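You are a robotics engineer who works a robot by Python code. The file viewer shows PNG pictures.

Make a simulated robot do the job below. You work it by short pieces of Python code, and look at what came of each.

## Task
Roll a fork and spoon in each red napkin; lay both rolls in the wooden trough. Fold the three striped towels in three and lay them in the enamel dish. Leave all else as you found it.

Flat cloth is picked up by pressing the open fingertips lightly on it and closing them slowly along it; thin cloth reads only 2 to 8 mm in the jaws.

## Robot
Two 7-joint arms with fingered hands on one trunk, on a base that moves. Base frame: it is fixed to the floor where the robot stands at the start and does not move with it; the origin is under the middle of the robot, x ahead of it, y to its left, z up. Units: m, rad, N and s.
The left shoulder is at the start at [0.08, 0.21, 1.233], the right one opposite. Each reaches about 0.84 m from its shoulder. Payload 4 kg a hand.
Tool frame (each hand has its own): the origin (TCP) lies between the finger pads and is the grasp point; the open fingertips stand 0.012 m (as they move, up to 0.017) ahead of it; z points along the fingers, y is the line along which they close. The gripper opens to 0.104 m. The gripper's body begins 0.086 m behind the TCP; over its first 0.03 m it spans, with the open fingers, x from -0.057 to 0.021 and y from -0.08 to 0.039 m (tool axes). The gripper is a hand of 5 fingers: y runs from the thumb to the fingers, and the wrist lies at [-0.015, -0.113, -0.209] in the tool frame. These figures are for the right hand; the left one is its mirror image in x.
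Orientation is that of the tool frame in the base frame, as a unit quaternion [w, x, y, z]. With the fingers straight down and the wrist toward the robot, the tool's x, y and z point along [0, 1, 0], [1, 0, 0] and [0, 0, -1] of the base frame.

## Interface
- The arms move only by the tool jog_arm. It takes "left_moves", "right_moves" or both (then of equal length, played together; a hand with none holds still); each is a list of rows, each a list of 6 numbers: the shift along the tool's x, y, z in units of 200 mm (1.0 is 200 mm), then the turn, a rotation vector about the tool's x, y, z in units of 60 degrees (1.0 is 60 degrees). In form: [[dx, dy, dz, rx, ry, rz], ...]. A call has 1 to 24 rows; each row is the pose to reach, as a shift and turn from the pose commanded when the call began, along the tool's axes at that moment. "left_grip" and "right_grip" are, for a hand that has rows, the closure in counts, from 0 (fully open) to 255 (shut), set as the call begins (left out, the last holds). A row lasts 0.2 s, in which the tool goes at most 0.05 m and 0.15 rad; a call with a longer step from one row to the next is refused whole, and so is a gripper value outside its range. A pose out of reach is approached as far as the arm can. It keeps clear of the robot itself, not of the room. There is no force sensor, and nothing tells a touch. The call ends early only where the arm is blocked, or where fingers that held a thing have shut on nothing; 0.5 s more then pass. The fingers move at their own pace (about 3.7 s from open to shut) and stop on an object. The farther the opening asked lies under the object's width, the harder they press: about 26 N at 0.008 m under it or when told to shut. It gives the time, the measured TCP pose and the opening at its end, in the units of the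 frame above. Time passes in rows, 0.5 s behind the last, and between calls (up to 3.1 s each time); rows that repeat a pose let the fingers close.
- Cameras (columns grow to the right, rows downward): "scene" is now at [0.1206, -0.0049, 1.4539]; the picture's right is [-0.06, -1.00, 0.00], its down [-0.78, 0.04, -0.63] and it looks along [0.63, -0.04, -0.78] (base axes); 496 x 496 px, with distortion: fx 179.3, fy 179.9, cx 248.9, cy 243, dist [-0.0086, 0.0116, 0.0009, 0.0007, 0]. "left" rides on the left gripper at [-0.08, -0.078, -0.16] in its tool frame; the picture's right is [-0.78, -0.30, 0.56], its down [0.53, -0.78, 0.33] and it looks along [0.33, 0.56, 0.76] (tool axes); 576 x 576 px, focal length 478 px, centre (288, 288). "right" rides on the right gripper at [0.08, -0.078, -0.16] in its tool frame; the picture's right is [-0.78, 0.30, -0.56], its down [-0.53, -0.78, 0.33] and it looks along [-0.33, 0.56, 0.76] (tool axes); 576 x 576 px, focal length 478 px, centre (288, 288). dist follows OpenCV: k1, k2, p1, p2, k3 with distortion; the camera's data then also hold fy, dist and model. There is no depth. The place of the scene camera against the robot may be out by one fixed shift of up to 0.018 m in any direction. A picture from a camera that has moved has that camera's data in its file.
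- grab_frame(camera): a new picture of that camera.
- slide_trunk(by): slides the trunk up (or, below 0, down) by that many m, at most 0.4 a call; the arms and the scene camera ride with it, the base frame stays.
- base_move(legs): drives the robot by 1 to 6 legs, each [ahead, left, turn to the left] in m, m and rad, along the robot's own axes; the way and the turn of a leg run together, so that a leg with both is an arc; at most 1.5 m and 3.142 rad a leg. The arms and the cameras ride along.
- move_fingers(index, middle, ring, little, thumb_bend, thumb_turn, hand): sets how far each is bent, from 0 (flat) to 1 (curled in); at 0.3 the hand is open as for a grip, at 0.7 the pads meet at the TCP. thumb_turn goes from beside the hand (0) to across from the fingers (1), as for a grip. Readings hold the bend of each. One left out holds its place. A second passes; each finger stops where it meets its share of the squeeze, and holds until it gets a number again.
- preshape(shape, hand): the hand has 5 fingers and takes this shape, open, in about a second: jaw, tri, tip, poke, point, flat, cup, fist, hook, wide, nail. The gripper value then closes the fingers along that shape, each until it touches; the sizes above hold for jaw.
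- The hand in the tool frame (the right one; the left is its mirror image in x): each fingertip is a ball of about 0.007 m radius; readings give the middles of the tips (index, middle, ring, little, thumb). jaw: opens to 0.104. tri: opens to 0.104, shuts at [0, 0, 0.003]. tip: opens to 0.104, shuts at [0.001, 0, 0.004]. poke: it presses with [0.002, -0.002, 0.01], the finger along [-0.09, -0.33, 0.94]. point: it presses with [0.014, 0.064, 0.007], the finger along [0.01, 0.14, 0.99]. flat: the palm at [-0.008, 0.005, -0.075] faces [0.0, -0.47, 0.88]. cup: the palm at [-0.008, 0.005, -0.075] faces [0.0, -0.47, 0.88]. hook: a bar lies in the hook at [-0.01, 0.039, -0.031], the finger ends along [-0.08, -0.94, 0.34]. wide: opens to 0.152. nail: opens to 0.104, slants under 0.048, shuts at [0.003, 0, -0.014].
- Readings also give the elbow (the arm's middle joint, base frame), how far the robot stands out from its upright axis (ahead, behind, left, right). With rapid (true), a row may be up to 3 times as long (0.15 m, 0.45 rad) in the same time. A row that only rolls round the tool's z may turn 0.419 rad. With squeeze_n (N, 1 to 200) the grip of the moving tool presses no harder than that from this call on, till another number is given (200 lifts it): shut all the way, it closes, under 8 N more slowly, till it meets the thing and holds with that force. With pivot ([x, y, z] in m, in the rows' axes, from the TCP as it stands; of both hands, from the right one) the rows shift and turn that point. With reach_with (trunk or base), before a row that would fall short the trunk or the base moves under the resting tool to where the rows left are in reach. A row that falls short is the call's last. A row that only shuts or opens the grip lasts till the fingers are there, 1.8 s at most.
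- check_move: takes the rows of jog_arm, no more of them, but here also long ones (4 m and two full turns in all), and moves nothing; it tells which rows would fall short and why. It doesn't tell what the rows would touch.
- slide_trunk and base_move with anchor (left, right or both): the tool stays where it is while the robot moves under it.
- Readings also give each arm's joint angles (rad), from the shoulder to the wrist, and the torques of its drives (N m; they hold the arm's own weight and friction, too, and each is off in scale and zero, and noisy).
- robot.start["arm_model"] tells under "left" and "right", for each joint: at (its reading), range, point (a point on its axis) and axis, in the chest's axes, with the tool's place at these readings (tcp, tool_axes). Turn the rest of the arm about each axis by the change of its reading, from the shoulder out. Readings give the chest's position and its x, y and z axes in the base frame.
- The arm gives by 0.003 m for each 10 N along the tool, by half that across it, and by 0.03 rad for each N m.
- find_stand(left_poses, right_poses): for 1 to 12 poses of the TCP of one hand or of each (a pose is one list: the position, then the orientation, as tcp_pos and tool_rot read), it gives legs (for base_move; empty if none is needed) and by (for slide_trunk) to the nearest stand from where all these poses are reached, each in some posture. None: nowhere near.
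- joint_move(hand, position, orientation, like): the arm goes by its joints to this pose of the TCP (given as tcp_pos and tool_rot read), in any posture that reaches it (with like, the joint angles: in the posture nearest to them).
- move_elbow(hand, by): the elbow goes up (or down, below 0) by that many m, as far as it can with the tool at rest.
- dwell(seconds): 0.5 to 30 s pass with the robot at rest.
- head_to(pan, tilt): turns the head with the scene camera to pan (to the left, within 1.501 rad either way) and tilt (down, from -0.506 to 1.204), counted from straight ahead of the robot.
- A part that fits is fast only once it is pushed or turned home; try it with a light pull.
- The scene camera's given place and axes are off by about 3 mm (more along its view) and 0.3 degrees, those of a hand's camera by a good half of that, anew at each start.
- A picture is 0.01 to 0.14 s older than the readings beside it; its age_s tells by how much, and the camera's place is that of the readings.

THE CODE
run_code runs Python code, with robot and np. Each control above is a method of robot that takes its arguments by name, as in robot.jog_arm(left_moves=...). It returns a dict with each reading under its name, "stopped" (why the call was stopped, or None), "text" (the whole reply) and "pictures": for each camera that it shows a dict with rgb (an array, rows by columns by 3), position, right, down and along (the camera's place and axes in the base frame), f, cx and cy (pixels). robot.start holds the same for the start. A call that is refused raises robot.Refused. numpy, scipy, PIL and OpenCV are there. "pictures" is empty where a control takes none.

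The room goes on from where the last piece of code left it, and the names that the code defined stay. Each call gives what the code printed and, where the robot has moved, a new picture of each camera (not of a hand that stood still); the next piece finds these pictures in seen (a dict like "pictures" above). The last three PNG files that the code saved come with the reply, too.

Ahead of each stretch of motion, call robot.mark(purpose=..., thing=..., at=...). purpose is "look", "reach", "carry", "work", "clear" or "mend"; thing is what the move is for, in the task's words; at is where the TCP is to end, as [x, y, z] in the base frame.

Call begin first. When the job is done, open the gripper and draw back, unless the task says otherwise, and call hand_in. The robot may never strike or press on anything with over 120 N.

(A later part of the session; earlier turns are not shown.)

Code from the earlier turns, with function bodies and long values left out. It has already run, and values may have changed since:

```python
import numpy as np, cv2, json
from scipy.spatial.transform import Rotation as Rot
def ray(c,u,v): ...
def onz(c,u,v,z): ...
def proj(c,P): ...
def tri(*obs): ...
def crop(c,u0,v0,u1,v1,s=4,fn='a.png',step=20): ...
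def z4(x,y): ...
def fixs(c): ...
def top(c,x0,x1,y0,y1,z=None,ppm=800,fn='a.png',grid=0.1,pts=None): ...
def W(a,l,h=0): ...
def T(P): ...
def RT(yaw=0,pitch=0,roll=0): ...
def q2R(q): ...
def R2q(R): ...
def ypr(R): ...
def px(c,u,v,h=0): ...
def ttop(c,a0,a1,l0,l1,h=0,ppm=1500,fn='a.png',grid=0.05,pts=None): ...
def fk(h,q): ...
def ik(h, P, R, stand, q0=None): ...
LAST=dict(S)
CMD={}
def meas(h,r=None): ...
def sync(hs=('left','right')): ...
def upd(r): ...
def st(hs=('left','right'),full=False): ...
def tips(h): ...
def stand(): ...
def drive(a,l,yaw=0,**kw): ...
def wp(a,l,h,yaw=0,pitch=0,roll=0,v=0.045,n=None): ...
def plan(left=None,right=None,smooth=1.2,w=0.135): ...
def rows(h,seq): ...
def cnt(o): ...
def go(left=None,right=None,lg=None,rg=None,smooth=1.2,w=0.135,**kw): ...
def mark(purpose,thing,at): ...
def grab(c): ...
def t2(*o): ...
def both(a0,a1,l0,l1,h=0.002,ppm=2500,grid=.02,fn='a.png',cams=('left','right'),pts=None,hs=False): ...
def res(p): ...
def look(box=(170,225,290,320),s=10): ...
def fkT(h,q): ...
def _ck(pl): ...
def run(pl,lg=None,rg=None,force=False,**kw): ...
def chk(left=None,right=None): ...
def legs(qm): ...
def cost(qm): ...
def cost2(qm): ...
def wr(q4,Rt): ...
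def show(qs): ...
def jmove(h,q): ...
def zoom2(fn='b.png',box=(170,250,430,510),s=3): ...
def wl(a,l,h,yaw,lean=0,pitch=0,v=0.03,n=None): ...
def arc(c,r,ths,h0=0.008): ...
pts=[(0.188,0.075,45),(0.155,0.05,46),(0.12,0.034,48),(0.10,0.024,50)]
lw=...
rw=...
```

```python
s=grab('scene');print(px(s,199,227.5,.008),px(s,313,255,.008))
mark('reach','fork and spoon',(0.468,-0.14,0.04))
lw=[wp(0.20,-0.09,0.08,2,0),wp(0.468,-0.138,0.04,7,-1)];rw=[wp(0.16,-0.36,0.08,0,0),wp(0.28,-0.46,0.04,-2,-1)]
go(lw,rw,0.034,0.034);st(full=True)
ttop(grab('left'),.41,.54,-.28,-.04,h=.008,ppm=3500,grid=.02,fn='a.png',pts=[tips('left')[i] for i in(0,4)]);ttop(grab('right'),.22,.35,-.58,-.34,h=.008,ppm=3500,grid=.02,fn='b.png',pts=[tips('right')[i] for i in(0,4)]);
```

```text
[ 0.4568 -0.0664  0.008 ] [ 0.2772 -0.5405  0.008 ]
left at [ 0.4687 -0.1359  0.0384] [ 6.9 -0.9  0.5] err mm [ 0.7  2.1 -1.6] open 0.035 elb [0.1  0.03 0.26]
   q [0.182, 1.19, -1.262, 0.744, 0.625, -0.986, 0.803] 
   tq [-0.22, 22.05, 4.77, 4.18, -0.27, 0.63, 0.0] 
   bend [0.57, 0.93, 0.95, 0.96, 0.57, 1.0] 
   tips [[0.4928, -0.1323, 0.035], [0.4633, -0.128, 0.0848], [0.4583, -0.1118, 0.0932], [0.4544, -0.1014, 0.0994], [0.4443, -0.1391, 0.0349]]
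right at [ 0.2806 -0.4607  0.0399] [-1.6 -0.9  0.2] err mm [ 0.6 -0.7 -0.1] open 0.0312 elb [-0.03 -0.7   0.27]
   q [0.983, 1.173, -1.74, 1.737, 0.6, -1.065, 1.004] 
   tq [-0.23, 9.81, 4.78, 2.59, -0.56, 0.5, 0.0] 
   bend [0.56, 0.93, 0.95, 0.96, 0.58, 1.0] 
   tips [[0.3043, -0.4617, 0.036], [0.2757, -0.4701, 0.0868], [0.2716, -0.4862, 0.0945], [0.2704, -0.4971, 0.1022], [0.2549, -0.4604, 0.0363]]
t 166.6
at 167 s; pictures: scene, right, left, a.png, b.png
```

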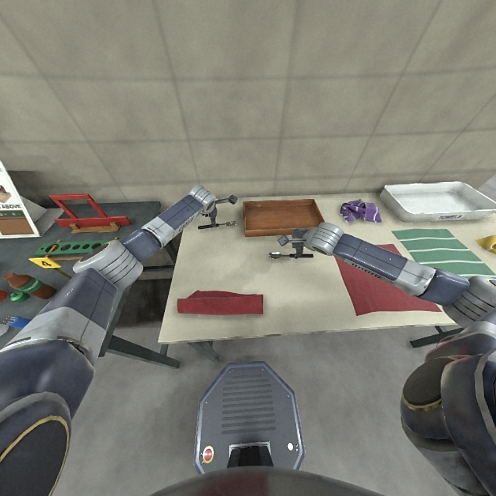

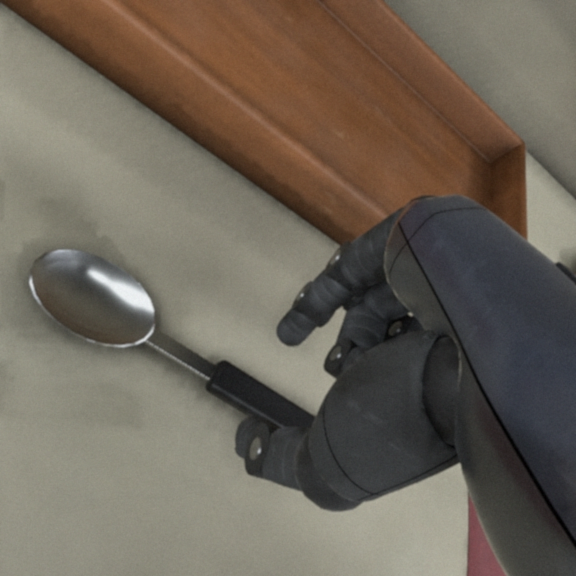

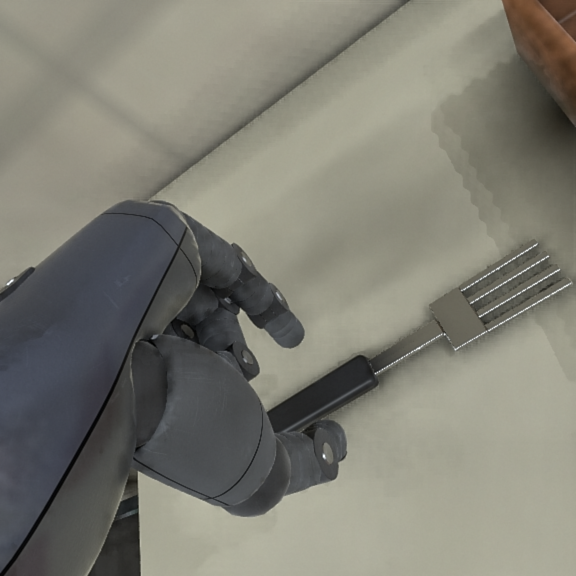

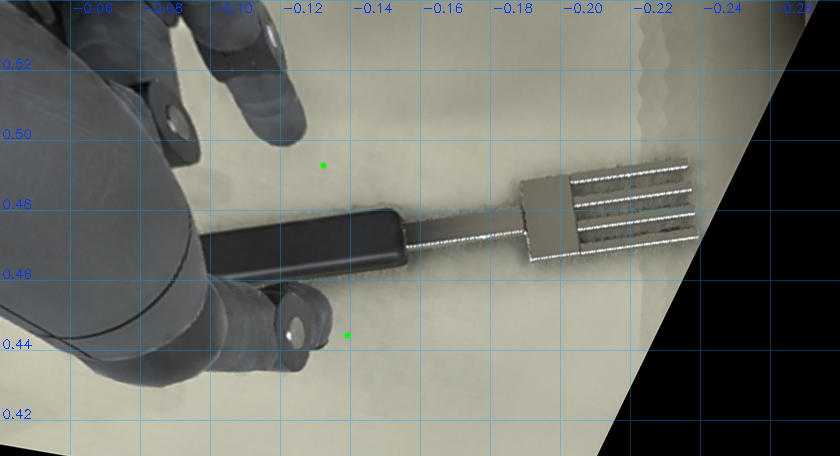

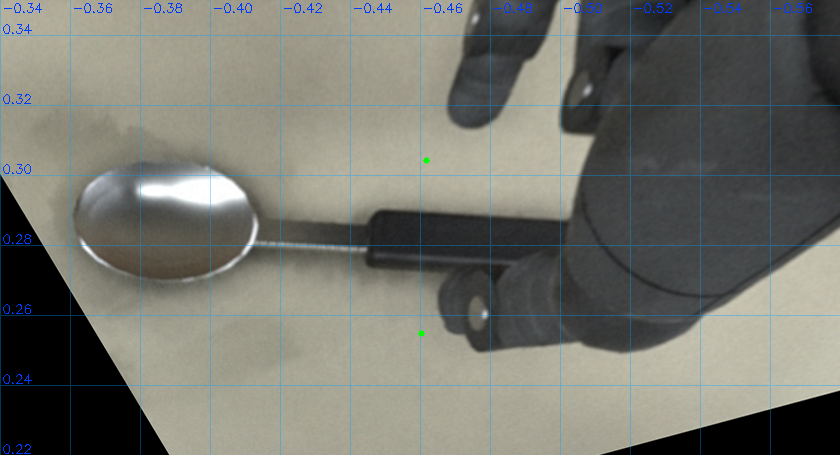

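```python
sync()
mark('reach','fork and spoon',(0.4725,-0.143,0.01))
go([wp(0.4725,-0.143,0.025,7.3,-1,v=.015),wp(0.4725,-0.143,0.0095,7.3,-1,v=.008)],[wp(0.2835,-0.458,0.025,-2.5,-1,v=.015),wp(0.2835,-0.458,0.0095,-2.5,-1,v=.008)]);st()
go([wp(0.4725,-0.143,0.0098,7.3,-1,n=5)],[wp(0.2835,-0.458,0.0098,-2.5,-1,n=5)],0,0,squeeze_n=8);st(full=True)
mark('carry','fork and spoon',(0.44,-0.15,0.06))
go([wp(0.4725,-0.143,0.04,7.3,-1,v=.009)],[wp(0.2835,-0.458,0.04,-2.5,-1,v=.009)]);st()
```

```text
left at [ 0.4719 -0.1432  0.0114] [ 7.4 -1.1 -0.1] err mm [-0.6 -0.2  1.9] open 0.0352 elb [0.1  0.01 0.26]
right at [ 0.2831 -0.4578  0.0113] [-2.5 -0.8 -0.2] err mm [-0.4  0.2  1.8] open 0.0315 elb [-0.03 -0.69  0.25]
t 168.1
left at [ 0.4718 -0.1431  0.0117] [ 7.4 -1.  -0.1] err mm [-0.7 -0.1  1.9] open 0.0118 elb [0.1  0.01 0.26]
   q [0.126, 1.159, -1.255, 0.644, 0.607, -0.908, 0.817] 
   tq [0.17, 20.17, 3.31, 3.17, -0.33, 0.42, -0.01] 
   bend [0.67, 1.0, 1.0, 1.0, 0.65, 1.0] 
   tips [[0.4827, -0.1431, 0.0079], [0.4679, -0.1353, 0.0696], [0.463, -0.1192, 0.0767], [0.4601, -0.1071, 0.0816], [0.4572, -0.1442, 0.0086]]
right at [ 0.283  -0.4578  0.0116] [-2.5 -0.7 -0.1] err mm [-0.5  0.2  1.8] open 0.0067 elb [-0.03 -0.69  0.25]
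   q [0.958, 1.108, -1.772, 1.672, 0.527, -1.035, 1.026] 
   tq [0.09, 8.94, 3.0, 1.73, -0.5, 0.27, -0.03] 
   bend [0.67, 1.0, 1.0, 1.0, 0.64, 1.0] 
   tips [[0.2921, -0.4572, 0.0067], [0.2796, -0.4661, 0.0699], [0.2776, -0.4833, 0.0774], [0.2749, -0.4944, 0.0815], [0.2663, -0.4567, 0.0086]]
t 171.0
left at [ 0.472  -0.143   0.0409] [ 7.5 -1.1 -0.1] err mm [-0.5 -0.   0.9] open 0.0115 elb [0.1  0.02 0.26]
right at [ 0.2838 -0.458   0.0397] [-2.5 -0.8 -0.2] err mm [ 0.3  0.  -0.3] open 0.0065 elb [-0.03 -0.7   0.27]
t 172.5
at 172 s; pictures: scene, right, left
```

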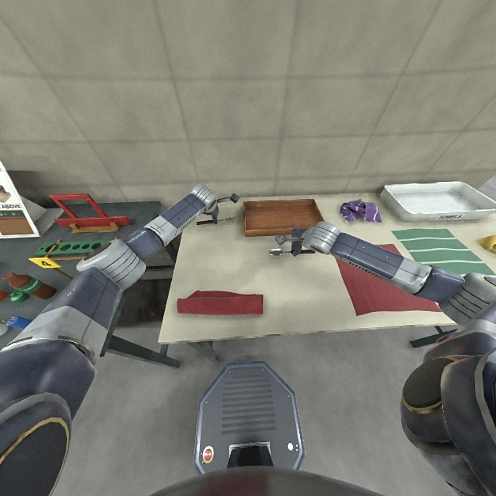

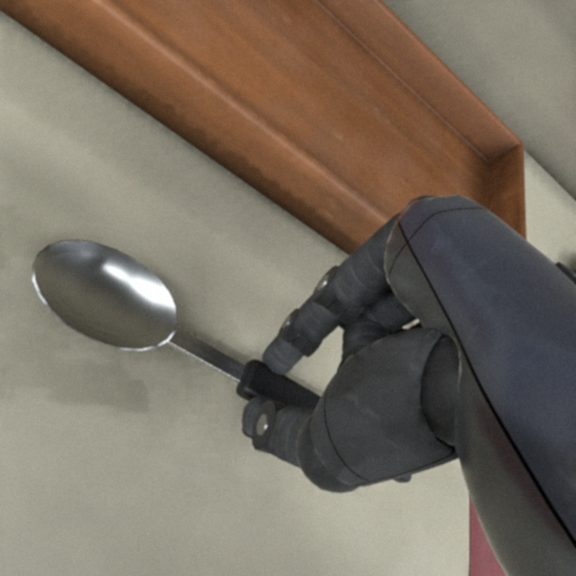

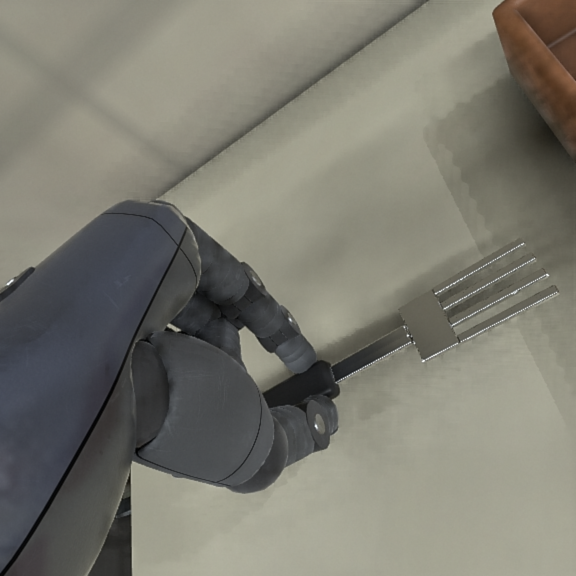

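```python
mark('carry','fork and spoon',(0.10,-0.78,0.06))
go([wp(0.45,-0.13,0.07,6,0,v=.025),wp(0.31,-0.01,0.08,0)],[wp(0.28,-0.44,0.06,-2,0,v=.025),wp(0.275,-0.28,0.06,0)])
drive(-0.42,-0.75);st(full=True)
ttop(grab('right'),0,.35,-.95,-.55,h=.001,ppm=2200,grid=.02,fn='a.png');ttop(grab('scene'),-.05,.7,-1.5,0,h=.001,ppm=1000,grid=.1,fn='b.png');
```

```text
stand [-0.4206 -0.7501  1.2333  0.1719]
left at [ 0.1382 -0.512   0.0803] [ 0.5  0.  -0.3] err mm [0. 0. 0.] open 0.0118 elb [-0.21 -0.32  0.22]
   q [0.967, 1.026, -1.4, 1.655, 0.67, -1.218, 0.625] 
   tq [-0.15, 14.35, 7.51, 4.41, -0.37, 0.68, 0.06] 
   bend [0.67, 1.0, 1.0, 1.0, 0.65, 1.0] 
   tips [[0.1489, -0.5134, 0.0763], [0.1362, -0.5036, 0.1383], [0.1333, -0.487, 0.1453], [0.1328, -0.4745, 0.1512], [0.1235, -0.5114, 0.0774]]
right at [ 0.1066 -0.7815  0.0603] [ 0.1  0.1 -0.2] err mm [0. 0. 0.] open 0.008 elb [-0.09 -1.09  0.27]
   q [0.389, 1.169, -1.597, 1.613, 0.548, -1.367, 1.302] 
   tq [0.38, 11.21, 4.61, 2.26, -0.76, 0.35, -0.01] 
   bend [0.67, 1.0, 1.0, 1.0, 0.64, 1.0] 
   tips [[0.1159, -0.7789, 0.0563], [0.1044, -0.7898, 0.1186], [0.1033, -0.807, 0.1262], [0.1011, -0.8182, 0.1304], [0.0895, -0.7804, 0.0573]]
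t 178.4
at 178 s; pictures: scene, right, left, a.png, b.png
```

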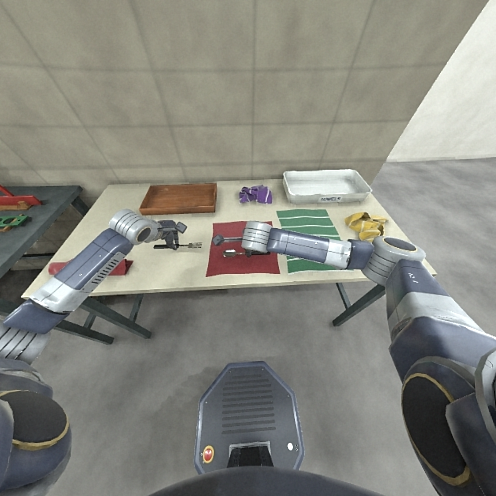

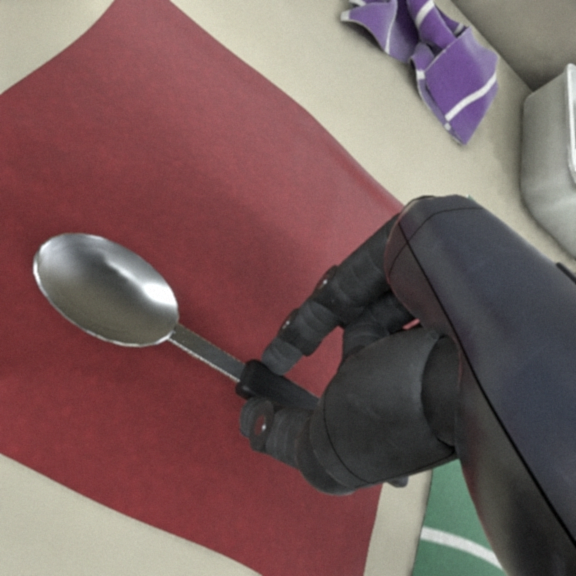

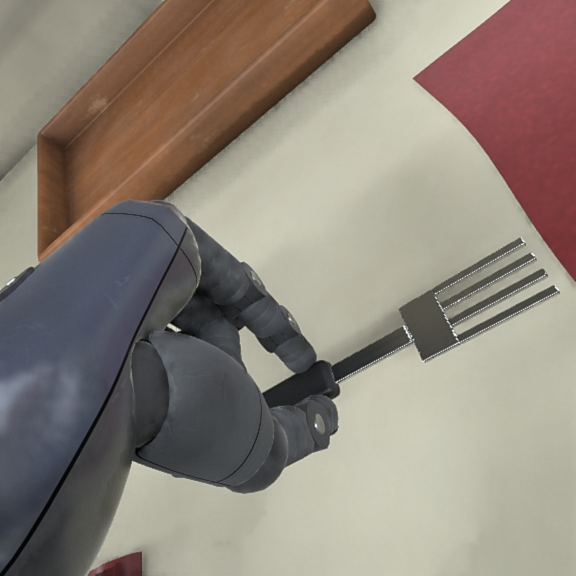

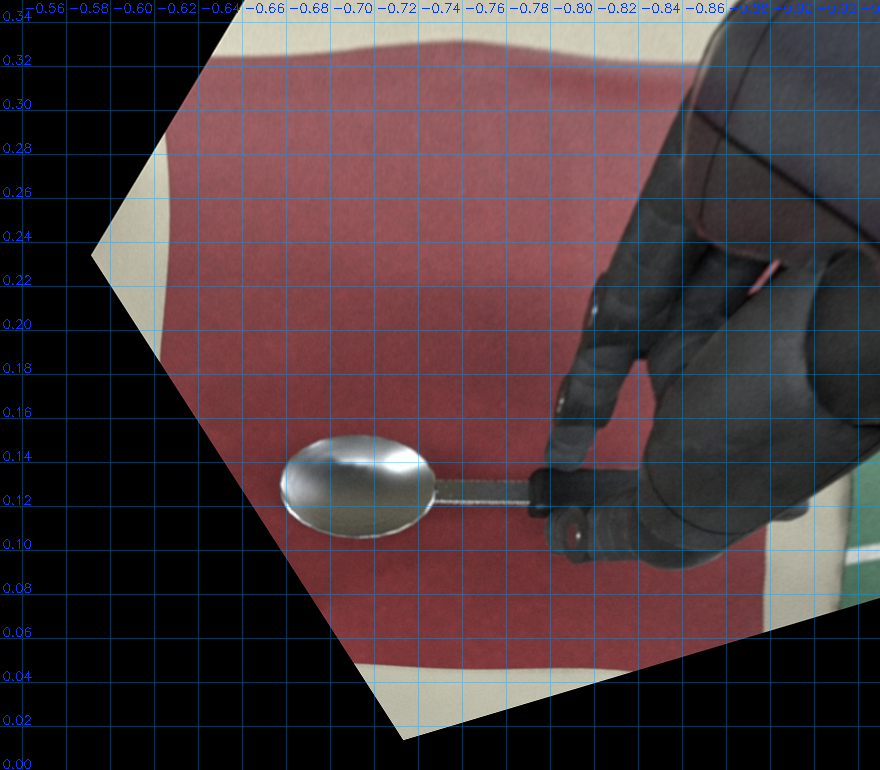

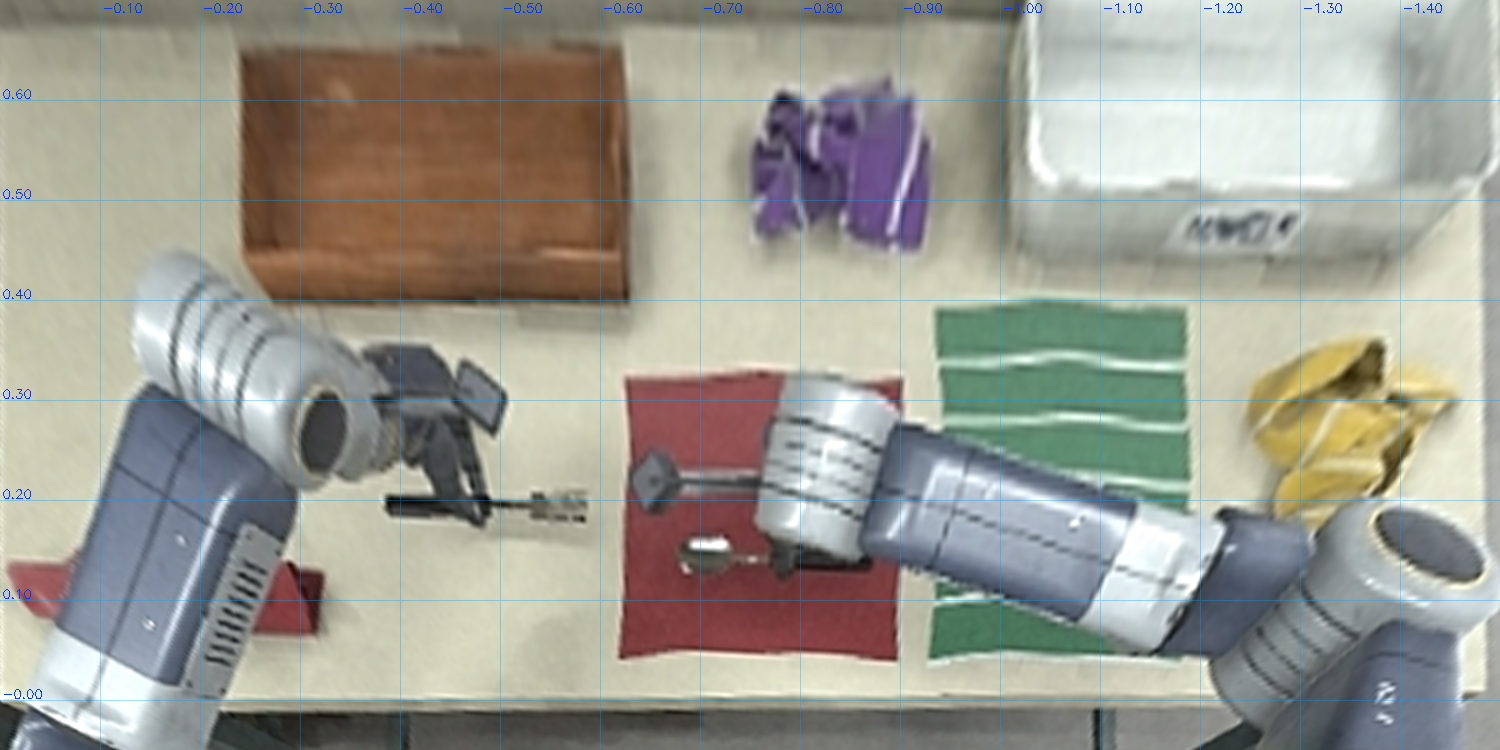

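```python
mark('carry','spoon',(0.124,-0.745,0.014))
go(right=[wp(0.124,-0.745,0.035,0,0,v=.025),wp(0.124,-0.745,0.0145,0,0,v=.009)]);st(('right',))
mark('carry','fork',(0.145,-0.77,0.04))
rw=[wp(0.124,-0.745,0.0155,0,n=3),wp(0.122,-0.75,0.05,0,v=.02),wp(0.08,-1.0,0.07,0,-10),wp(0.08,-1.01,0.07,0,-10)]
lw=[wp(0.138,-0.512,0.078,0),wp(0.138,-0.512,0.075,0),wp(0.143,-0.74,0.05,0),wp(0.145,-0.772,0.04,0,v=.02)]
go(lw,rw,None,0.032);st()
c=grab('left');ttop(c,0.02,.2,-.92,-.6,h=.01,ppm=3200,grid=.02,fn='a.png',pts=[tips('left')[i] for i in(0,4)]);
```

```text
right at [ 0.1242 -0.7446  0.0142] [ 0.1  0.2 -0.3] err mm [ 0.2  0.4 -0.3] open 0.008 elb [-0.08 -1.05  0.25]
t 179.9
left at [ 0.145  -0.7722  0.0401] [ 0.1 -0.   0.2] err mm [ 0.  -0.2  0.1] open 0.0105 elb [-0.09 -0.48  0.22]
right at [ 0.0802 -1.0094  0.0697] [ 0.  -9.8  0. ] err mm [ 0.2  0.6 -0.3] open 0.031 elb [-0.27 -1.24  0.29]
t 183.9
at 184 s; pictures: scene, right, left, a.png
```

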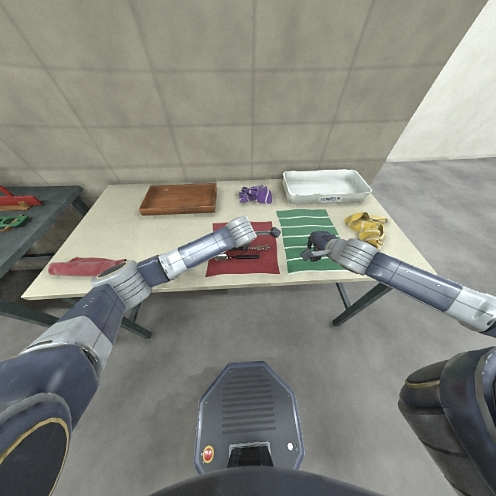

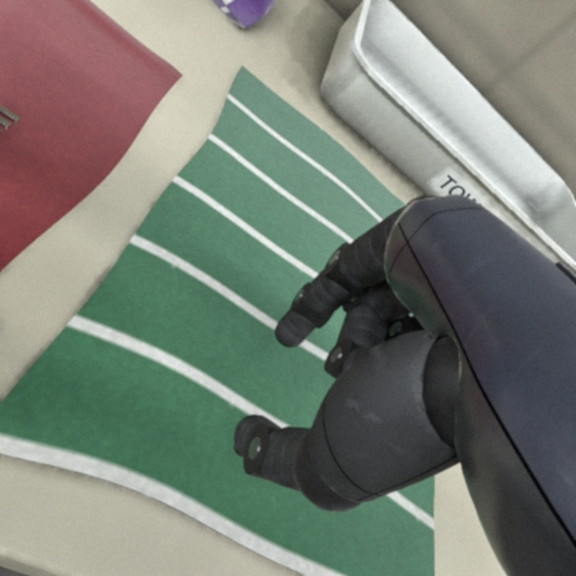

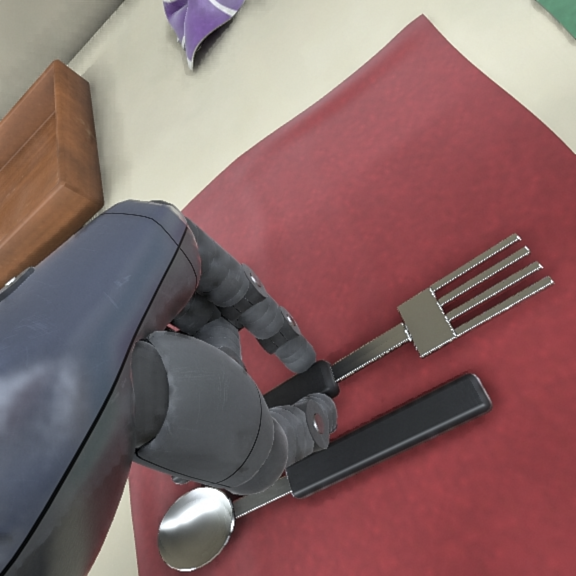

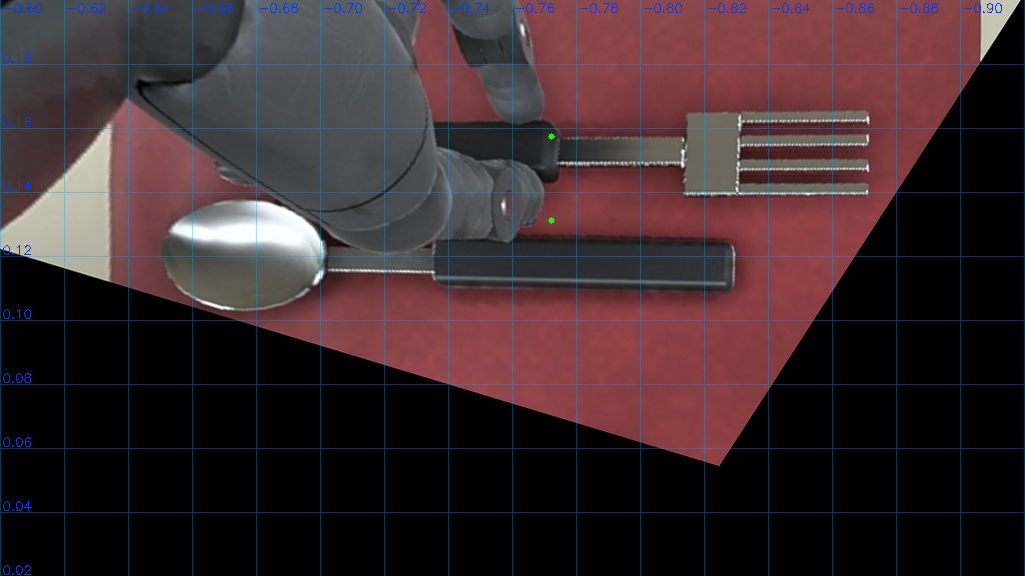

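```python
def wi(a,l,h,o,yaw=0,pitch=0,roll=0,v=0.03,n=None):
    R=RT(yaw,pitch,roll);return dict(p=W(a,l,h)-R.apply([0,o/2+0.0065,0.004]),R=R,v=v,n=n)
mark('carry','fork',(0.1395,-0.772,0.0215))
go([wp(0.1395,-0.772,0.03,-0.5,v=.012),wp(0.1395,-0.772,0.0215,-0.5,v=.008)])
def seq(l,sg):
    return [wi(0.064,l,0.03,0.08,0,-30),wi(0.064,l,0.005,0.08,0,-30),wi(0.003,l,0.005,0.08,0,-30),wi(-0.003,l,0.01,0,0,-45),wp(0.035,l,0.056,0,0),wp(0.088,l,0.022,0,40),wp(0.09,l+sg*0.035,0.05,0,35),wp(0.2,l-sg*0.02,0.06,-sg*88,0)]
l0=[wp(0.1395,-0.772,0.0225,0,n=3),wp(0.138,-0.765,0.06,0,v=.02)];r0=[wp(0.08,-1.01,0.07,0,-10)]*2
chk(l0+seq(-0.638,1),r0+seq(-0.878,-1))
```

```text
41 rows: right hand would fall short: row 9, 10 (row 9: joint 3 at its end (1 is at the shoulder); short by 0.019 m and 0.052 rad; another posture of the arm reaches the last pose; with reach_with the robot looks for a place from which the rows are in reach)
at 185 s; pictures: scene, left
```

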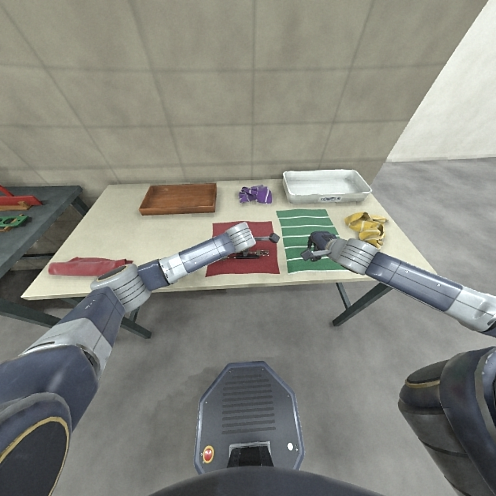

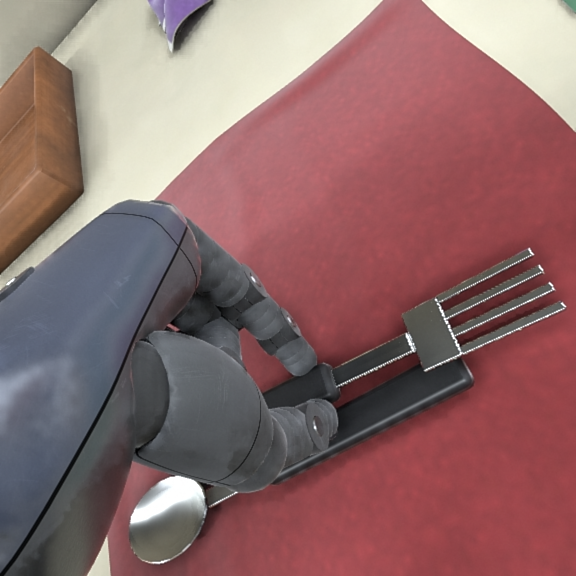

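```python
def seq(l,sg,yw,p1,p2):
    y=-sg*yw
    return [wi(0.064,l,0.03,0.08,y,p1),wi(0.064,l,0.005,0.08,y,p1),wi(0.003,l,0.005,0.08,y,p1),wi(-0.003,l,0.01,0,y,p2),wp(0.035,l,0.056,y/2,0),wp(0.088,l,0.022,0,40),wp(0.09,l+sg*0.035,0.05,0,35),wp(0.15,l-sg*0.02,0.06,-sg*88,0)]
for yw,p1,p2 in ((0,-30,-35),(0,-30,-40),(15,-30,-40),(15,-32,-45),(25,-32,-45)):
    print(yw,p1,p2,end=' ');chk(l0+seq(-0.638,1,yw,p1,p2),r0+seq(-0.878,-1,yw,p1,p2))
print(LAST['left_joint angles'],LAST['right_joint angles'])
```

```text
0 -30 -35 39 rows: every row is in reach
0 -30 -40 40 rows: every row is in reach
15 -30 -40 41 rows: every row is in reach
15 -32 -45 42 rows: every row is in reach
25 -32 -45 42 rows: every row is in reach
[0.168, 0.988, -1.381, 1.328, 0.375, -1.306, 1.157] [1.274, 1.25, -1.871, 1.953, 0.459, -0.901, 1.058]
at 185 s; pictures: scene
```

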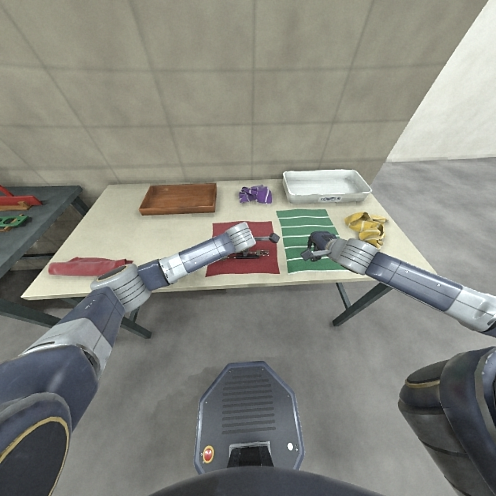

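```python
mark('reach','red napkin',(0.025,-0.628,0.06))
go([wp(0.1395,-0.772,0.0225,-0.5,n=3),wp(0.138,-0.765,0.06,0,v=.02)],lg=0.04)
go([wp(0.09,-0.68,0.075,-8,-15),wi(0.064,-0.638,0.075,0.08,-15,-32)],[wp(0.06,-0.95,0.07,8,-22),wi(0.064,-0.878,0.075,0.08,15,-32)],0.08,0.08);st(full=True)
both(-0.04,.18,-.95,-.57,h=.001,ppm=2500,hs=False,pts=[tips(h)[i] for h in('left','right') for i in(0,4)])
```

```text
left at [ 0.0237 -0.6273  0.0538] [-15.  -31.8  -0.3] err mm [-0.2 -0.   0. ] open 0.0788 elb [-0.34 -0.31  0.19]
   q [1.496, 0.848, -2.33, 2.079, -0.567, -0.7, 1.33] 
   tq [-0.26, 5.99, 4.98, 7.99, -0.52, 0.29, 0.01] 
   bend [0.39, 0.93, 0.95, 0.96, 0.4, 0.99] 
   tips [[0.0637, -0.6376, 0.0747], [-0.001, -0.6111, 0.0914], [-0.0031, -0.594, 0.0959], [-0.0039, -0.5814, 0.1019], [-0.0146, -0.6169, 0.0265]]
right at [ 0.0242 -0.8881  0.0541] [ 15.  -32.   -0.2] err mm [0.4 0.6 0.3] open 0.0808 elb [-0.36 -1.19  0.19]
   q [1.607, 0.813, -2.344, 2.084, -0.543, -0.635, 1.236] 
   tq [0.23, 4.16, 3.03, 5.6, -0.63, 0.52, 0.04] 
   bend [0.39, 0.93, 0.95, 0.96, 0.39, 0.99] 
   tips [[0.0636, -0.8778, 0.0751], [-0.0013, -0.9035, 0.0931], [-0.0036, -0.9211, 0.0986], [-0.0049, -0.9326, 0.1031], [-0.0143, -0.899, 0.0256]]
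t 190.5
at 191 s; pictures: scene, right, left, a.png
```

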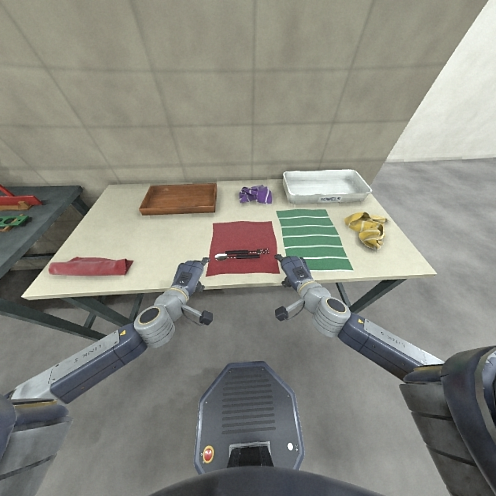

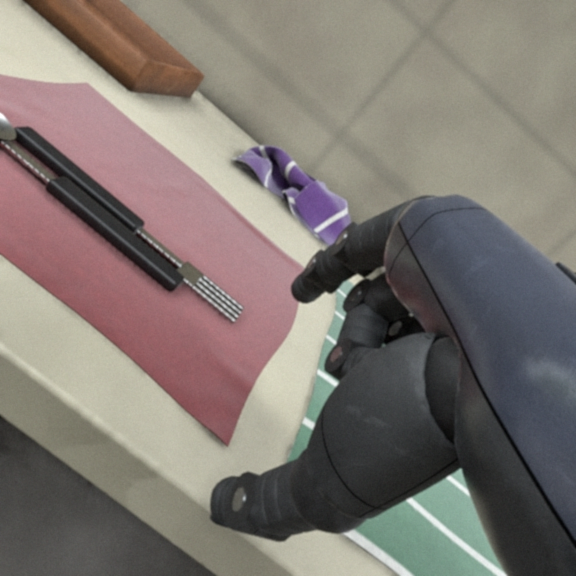

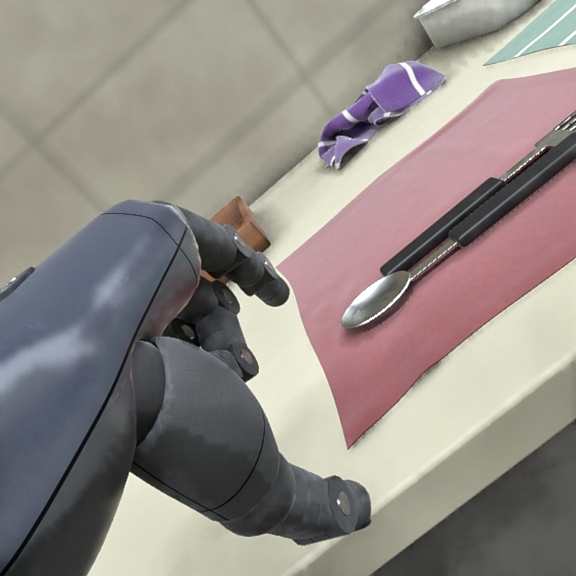

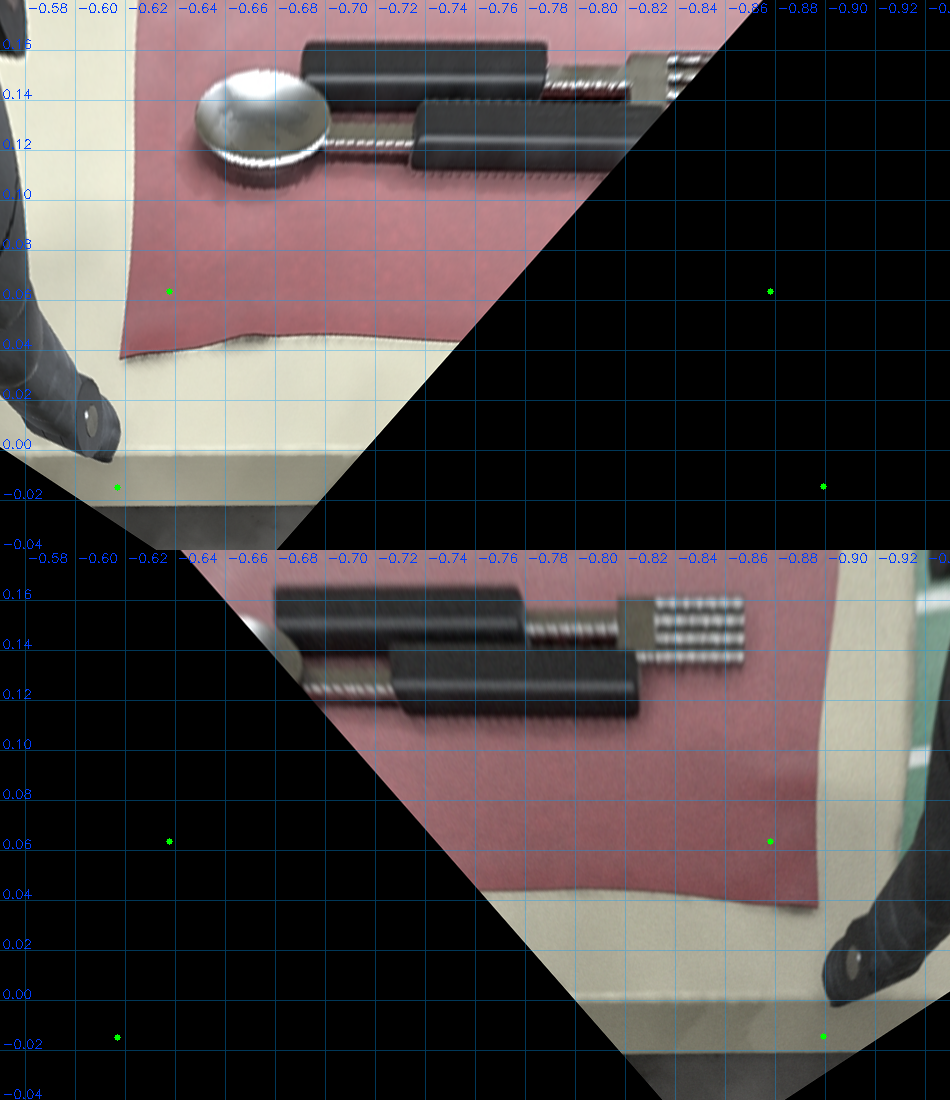

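```python
mark('work','red napkin',(-0.038,-0.63,-0.016))
def two(f): return f(-0.640,1),f(-0.876,-1)
go(*two(lambda l,sg:[wi(0.06,l,0.022,0.08,-15*sg,-32,v=.025),wi(0.06,l,0.0055,0.08,-15*sg,-32,v=.008),wi(0.06,l,0.0055,0.08,-15*sg,-32,n=1),wi(0.001,l,0.0055,0.08,-15*sg,-32,v=.009)]));st(full=True)
zoom2('b.png',(200,200,520,560),2)
both(-0.04,.14,-.95,-.57,h=.001,ppm=2500,hs=False,pts=[tips(h)[i] for h in('left','right') for i in(0,4)])
```

```text
Traceback (most recent call last):
  File "code76", line 4, in <module>
    go(*two(lambda l,sg:[wi(0.06,l,0.022,0.08,-15*sg,-32,v=.025),wi(0.06,l,0.0055,0.08,-15*sg,-32,v=.008),wi(0.06,l,0.0055,0.08,-15*sg,-32,n=1),wi(0.001,l,0.0055,0.08,-15*sg,-32,v=.009)]));st(full=True)
    ~~^^^^^^^^^^^^^^^^^^^^^^^^^^^^^^^^^^^^^^^^^^^^^^^^^^^^^^^^^^^^^^^^^^^^^^^^^^^^^^^^^^^^^^^^^^^^^^^^^^^^^^^^^^^^^^^^^^^^^^^^^^^^^^^^^^^^^^^^^^^^^^^^^^^^^^^^^^^^^^^^^^^^^^^^^^^^^^^^^^^^^^
  File "code7", line 57, in go
    def go(left=None,right=None,lg=None,rg=None,smooth=1.2,w=0.135,**kw): return run(plan(left,right,smooth,w),lg,rg,**kw)
                                                                                 ~~~^^^^^^^^^^^^^^^^^^^^^^^^^^^^^^^^^^^^^^
  File "code47", line 8, in run
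    if 'every row is in reach' not in t and not force: raise RuntimeError('not run: '+t[:500])
                                                       ^^^^^^^^^^^^^^^^^^^^^^^^^^^^^^^^^^^^^^^
RuntimeError: not run: left hand would fall short: row 9, 10, 11, 12, 13 (row 9: joint 3 at its end (1 is at the shoulder); short by 0.005 m and 0.0 rad; another posture of the arm reaches the last pose; with reach_with the robot looks for a place from which the rows are in reach)
right hand would fall short: row 9, 10, 11, 12, 13 (row 9: joint 3 at its end (1 is at the shoulder); short by 0.007 m and 0.0 rad; another posture of the arm reaches the last pose; with reach_with the robot looks for a place from which the
at 191 s; pictures: scene
```

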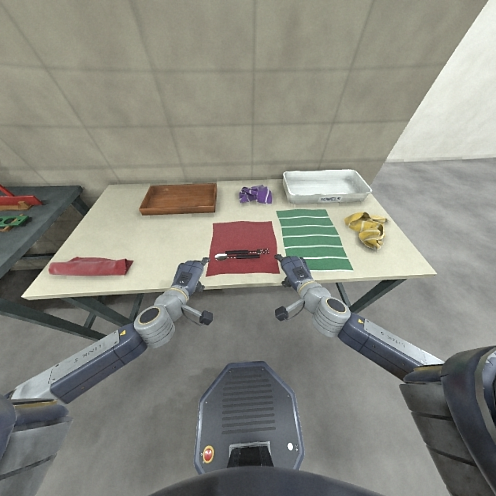

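```python
def track(h,wps,sd,q):
    out=[]
    for x in wps:
        q,e=ik(h,x['p'],x['R'],sd,q);out.append((q.round(2).tolist(),round(float(e),2)))
    return out
sd=stand()
for dz,da in ((0,0),(-0.08,0),(-0.14,0),(-0.08,-0.05)):
    print(dz,da)
    for r_ in track('right',[wi(0.06,-.876,0.075,.08,15,-32)]+seq(-0.876,-1,15,-32,-45)[1:6],sd+[da,0,dz,0],np.array(LAST['right_joint angles'])): print('  ',r_)
```

```text
0 0
   ([1.61, 0.82, -2.35, 2.08, -0.54, -0.63, 1.24], 0.0)
   ([1.75, 0.68, -2.46, 1.85, -0.82, -0.45, 1.38], 0.0)
   ([1.57, 0.89, -2.52, 1.99, -0.72, -0.62, 1.51], 0.3)
   ([1.59, 0.84, -2.52, 1.89, -1.23, -0.59, 1.92], 0.33)
   ([0.83, 1.35, -1.92, 1.98, 0.59, -1.11, 1.32], 0.0)
   ([0.4, 1.26, -1.55, 1.05, 1.32, -1.48, 0.66], 0.0)
-0.08 0
   ([1.44, 0.98, -2.11, 2.29, -0.22, -0.83, 1.14], 0.0)
   ([1.56, 0.85, -2.3, 2.1, -0.49, -0.66, 1.24], 0.0)
   ([1.54, 1.03, -2.52, 2.24, -0.69, -0.81, 1.52], 0.09)
   ([1.52, 0.98, -2.52, 2.15, -1.05, -0.8, 1.77], 0.13)
   ([0.84, 1.45, -1.66, 2.06, 0.83, -1.28, 1.19], 0.0)
   ([0.42, 1.38, -1.45, 1.13, 1.38, -1.63, 0.7], 0.0)
-0.14 0
   ([1.3, 1.14, -1.86, 2.4, 0.05, -0.99, 1.14], 0.0)
   ([1.42, 0.99, -2.13, 2.25, -0.27, -0.82, 1.2], 0.0)
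   ([1.63, 1.02, -2.43, 2.4, -0.52, -0.84, 1.28], 0.0)
   ([1.74, 0.91, -2.49, 2.32, -0.9, -0.69, 1.46], 0.0)
   ([0.82, 1.5, -1.44, 2.06, 1.0, -1.43, 1.11], 0.0)
   ([0.41, 1.46, -1.35, 1.14, 1.41, -1.76, 0.71], 0.0)
-0.08 -0.05
   ([1.25, 1.04, -1.95, 2.14, -0.11, -0.81, 1.18], 0.0)
   ([1.34, 0.87, -2.09, 1.97, -0.36, -0.65, 1.24], 0.0)
   ([1.57, 0.88, -2.35, 2.13, -0.55, -0.68, 1.31], 0.0)
   ([1.71, 0.73, -2.39, 2.04, -0.99, -0.51, 1.53], 0.0)
   ([0.78, 1.34, -1.55, 1.87, 0.82, -1.29, 1.01], 0.0)
   ([0.27, 1.37, -1.33, 0.81, 1.29, -1.65, 0.52], 0.0)
at 191 s; pictures: none, as the robot has not moved
```

```python
mark('work','red napkin',(-0.038,-0.63,-0.016))
go(*two(lambda l,sg:[wi(0.06,l,0.022,0.08,-15*sg,-32,v=.025),wi(0.06,l,0.0058,0.08,-15*sg,-32,v=.008)]));st(full=True)
def shift(da,dl=0):
    old={h:(CMD[h][0].copy(),CMD[h][1]) for h in CMD};x0,y0,h0=LAST['robot x, y, heading']
    sd=stand();drive(sd[0]+da,sd[1]+dl,sd[3]);x1,y1,h1=LAST['robot x, y, heading'];Rz=Rot.from_euler('z',h1-h0)
    for h,(p,R) in old.items(): CMD[h]=(Rz.apply(p-[x0,y0,0])+[x1,y1,0],Rz*R)
shift(-0.058);st(full=True)
zoom2('b.png',(200,200,520,560),2)
both(-0.04,.14,-.95,-.57,h=.001,ppm=2500,hs=False,pts=[tips(h)[i] for h in('left','right') for i in(0,4)])
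```

```text
left at [ 0.0186 -0.6293 -0.0157] [-14.9 -32.   -0.3] err mm [-1.2 -0.  -0.3] open 0.079 elb [-0.35 -0.33  0.17]
   q [1.566, 0.752, -2.466, 1.869, -0.89, -0.599, 1.573] 
   tq [-0.16, 6.19, 3.58, 7.67, -0.42, 0.03, 0.01] 
   bend [0.39, 0.93, 0.95, 0.96, 0.4, 0.99] 
   tips [[0.0588, -0.64, 0.0062], [-0.0062, -0.6131, 0.0218], [-0.0083, -0.596, 0.0263], [-0.0092, -0.5834, 0.0323], [-0.0196, -0.619, -0.0431]]
right at [ 0.0194 -0.886  -0.015 ] [ 15.1 -32.1  -0.1] err mm [-0.5  0.8  0.4] open 0.0808 elb [-0.36 -1.18  0.18]
   q [1.587, 0.778, -2.473, 1.874, -0.911, -0.59, 1.602] 
   tq [0.34, 3.6, 2.4, 5.36, -0.66, -0.06, 0.01] 
   bend [0.39, 0.93, 0.95, 0.96, 0.39, 0.99] 
   tips [[0.0604, -0.8752, 0.0066], [-0.0062, -0.9015, 0.0239], [-0.0085, -0.919, 0.0294], [-0.0098, -0.9306, 0.0339], [-0.0191, -0.8969, -0.0436]]
t 192.3
stand [-0.4767 -0.7546  1.2331  0.    ]
left at [-0.0385 -0.63   -0.0159] [-15.1 -31.8  -0.3] err mm [-2.7  4.8 -0.5] open 0.0813 elb [-0.41 -0.33  0.17]
   q [1.562, 0.752, -2.463, 1.868, -0.887, -0.597, 1.569] 
   tq [-0.39, 5.11, 4.3, 7.94, -0.37, 0.08, -0.02] 
   bend [0.38, 0.93, 0.95, 0.96, 0.4, 0.99] 
   tips [[0.0017, -0.6409, 0.0058], [-0.0632, -0.6138, 0.0217], [-0.0653, -0.5968, 0.0262], [-0.0661, -0.5842, 0.0322], [-0.0768, -0.6196, -0.0432]]
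right at [-0.0388 -0.8874 -0.0152] [ 14.9 -32.   -0.1] err mm [-2.2  5.   0.2] open 0.0795 elb [-0.41 -1.19  0.18]
   q [1.587, 0.778, -2.473, 1.873, -0.909, -0.59, 1.6] 
   tq [-0.67, 3.58, 3.35, 5.4, -0.59, 0.13, -0.03] 
   bend [0.39, 0.93, 0.95, 0.96, 0.39, 0.99] 
   tips [[0.0023, -0.8767, 0.0064], [-0.0644, -0.9028, 0.0237], [-0.0667, -0.9204, 0.0292], [-0.068, -0.9319, 0.0338], [-0.0774, -0.8982, -0.0438]]
t 193.9
at 194 s; pictures: scene, right, left, b.png, a.png
```

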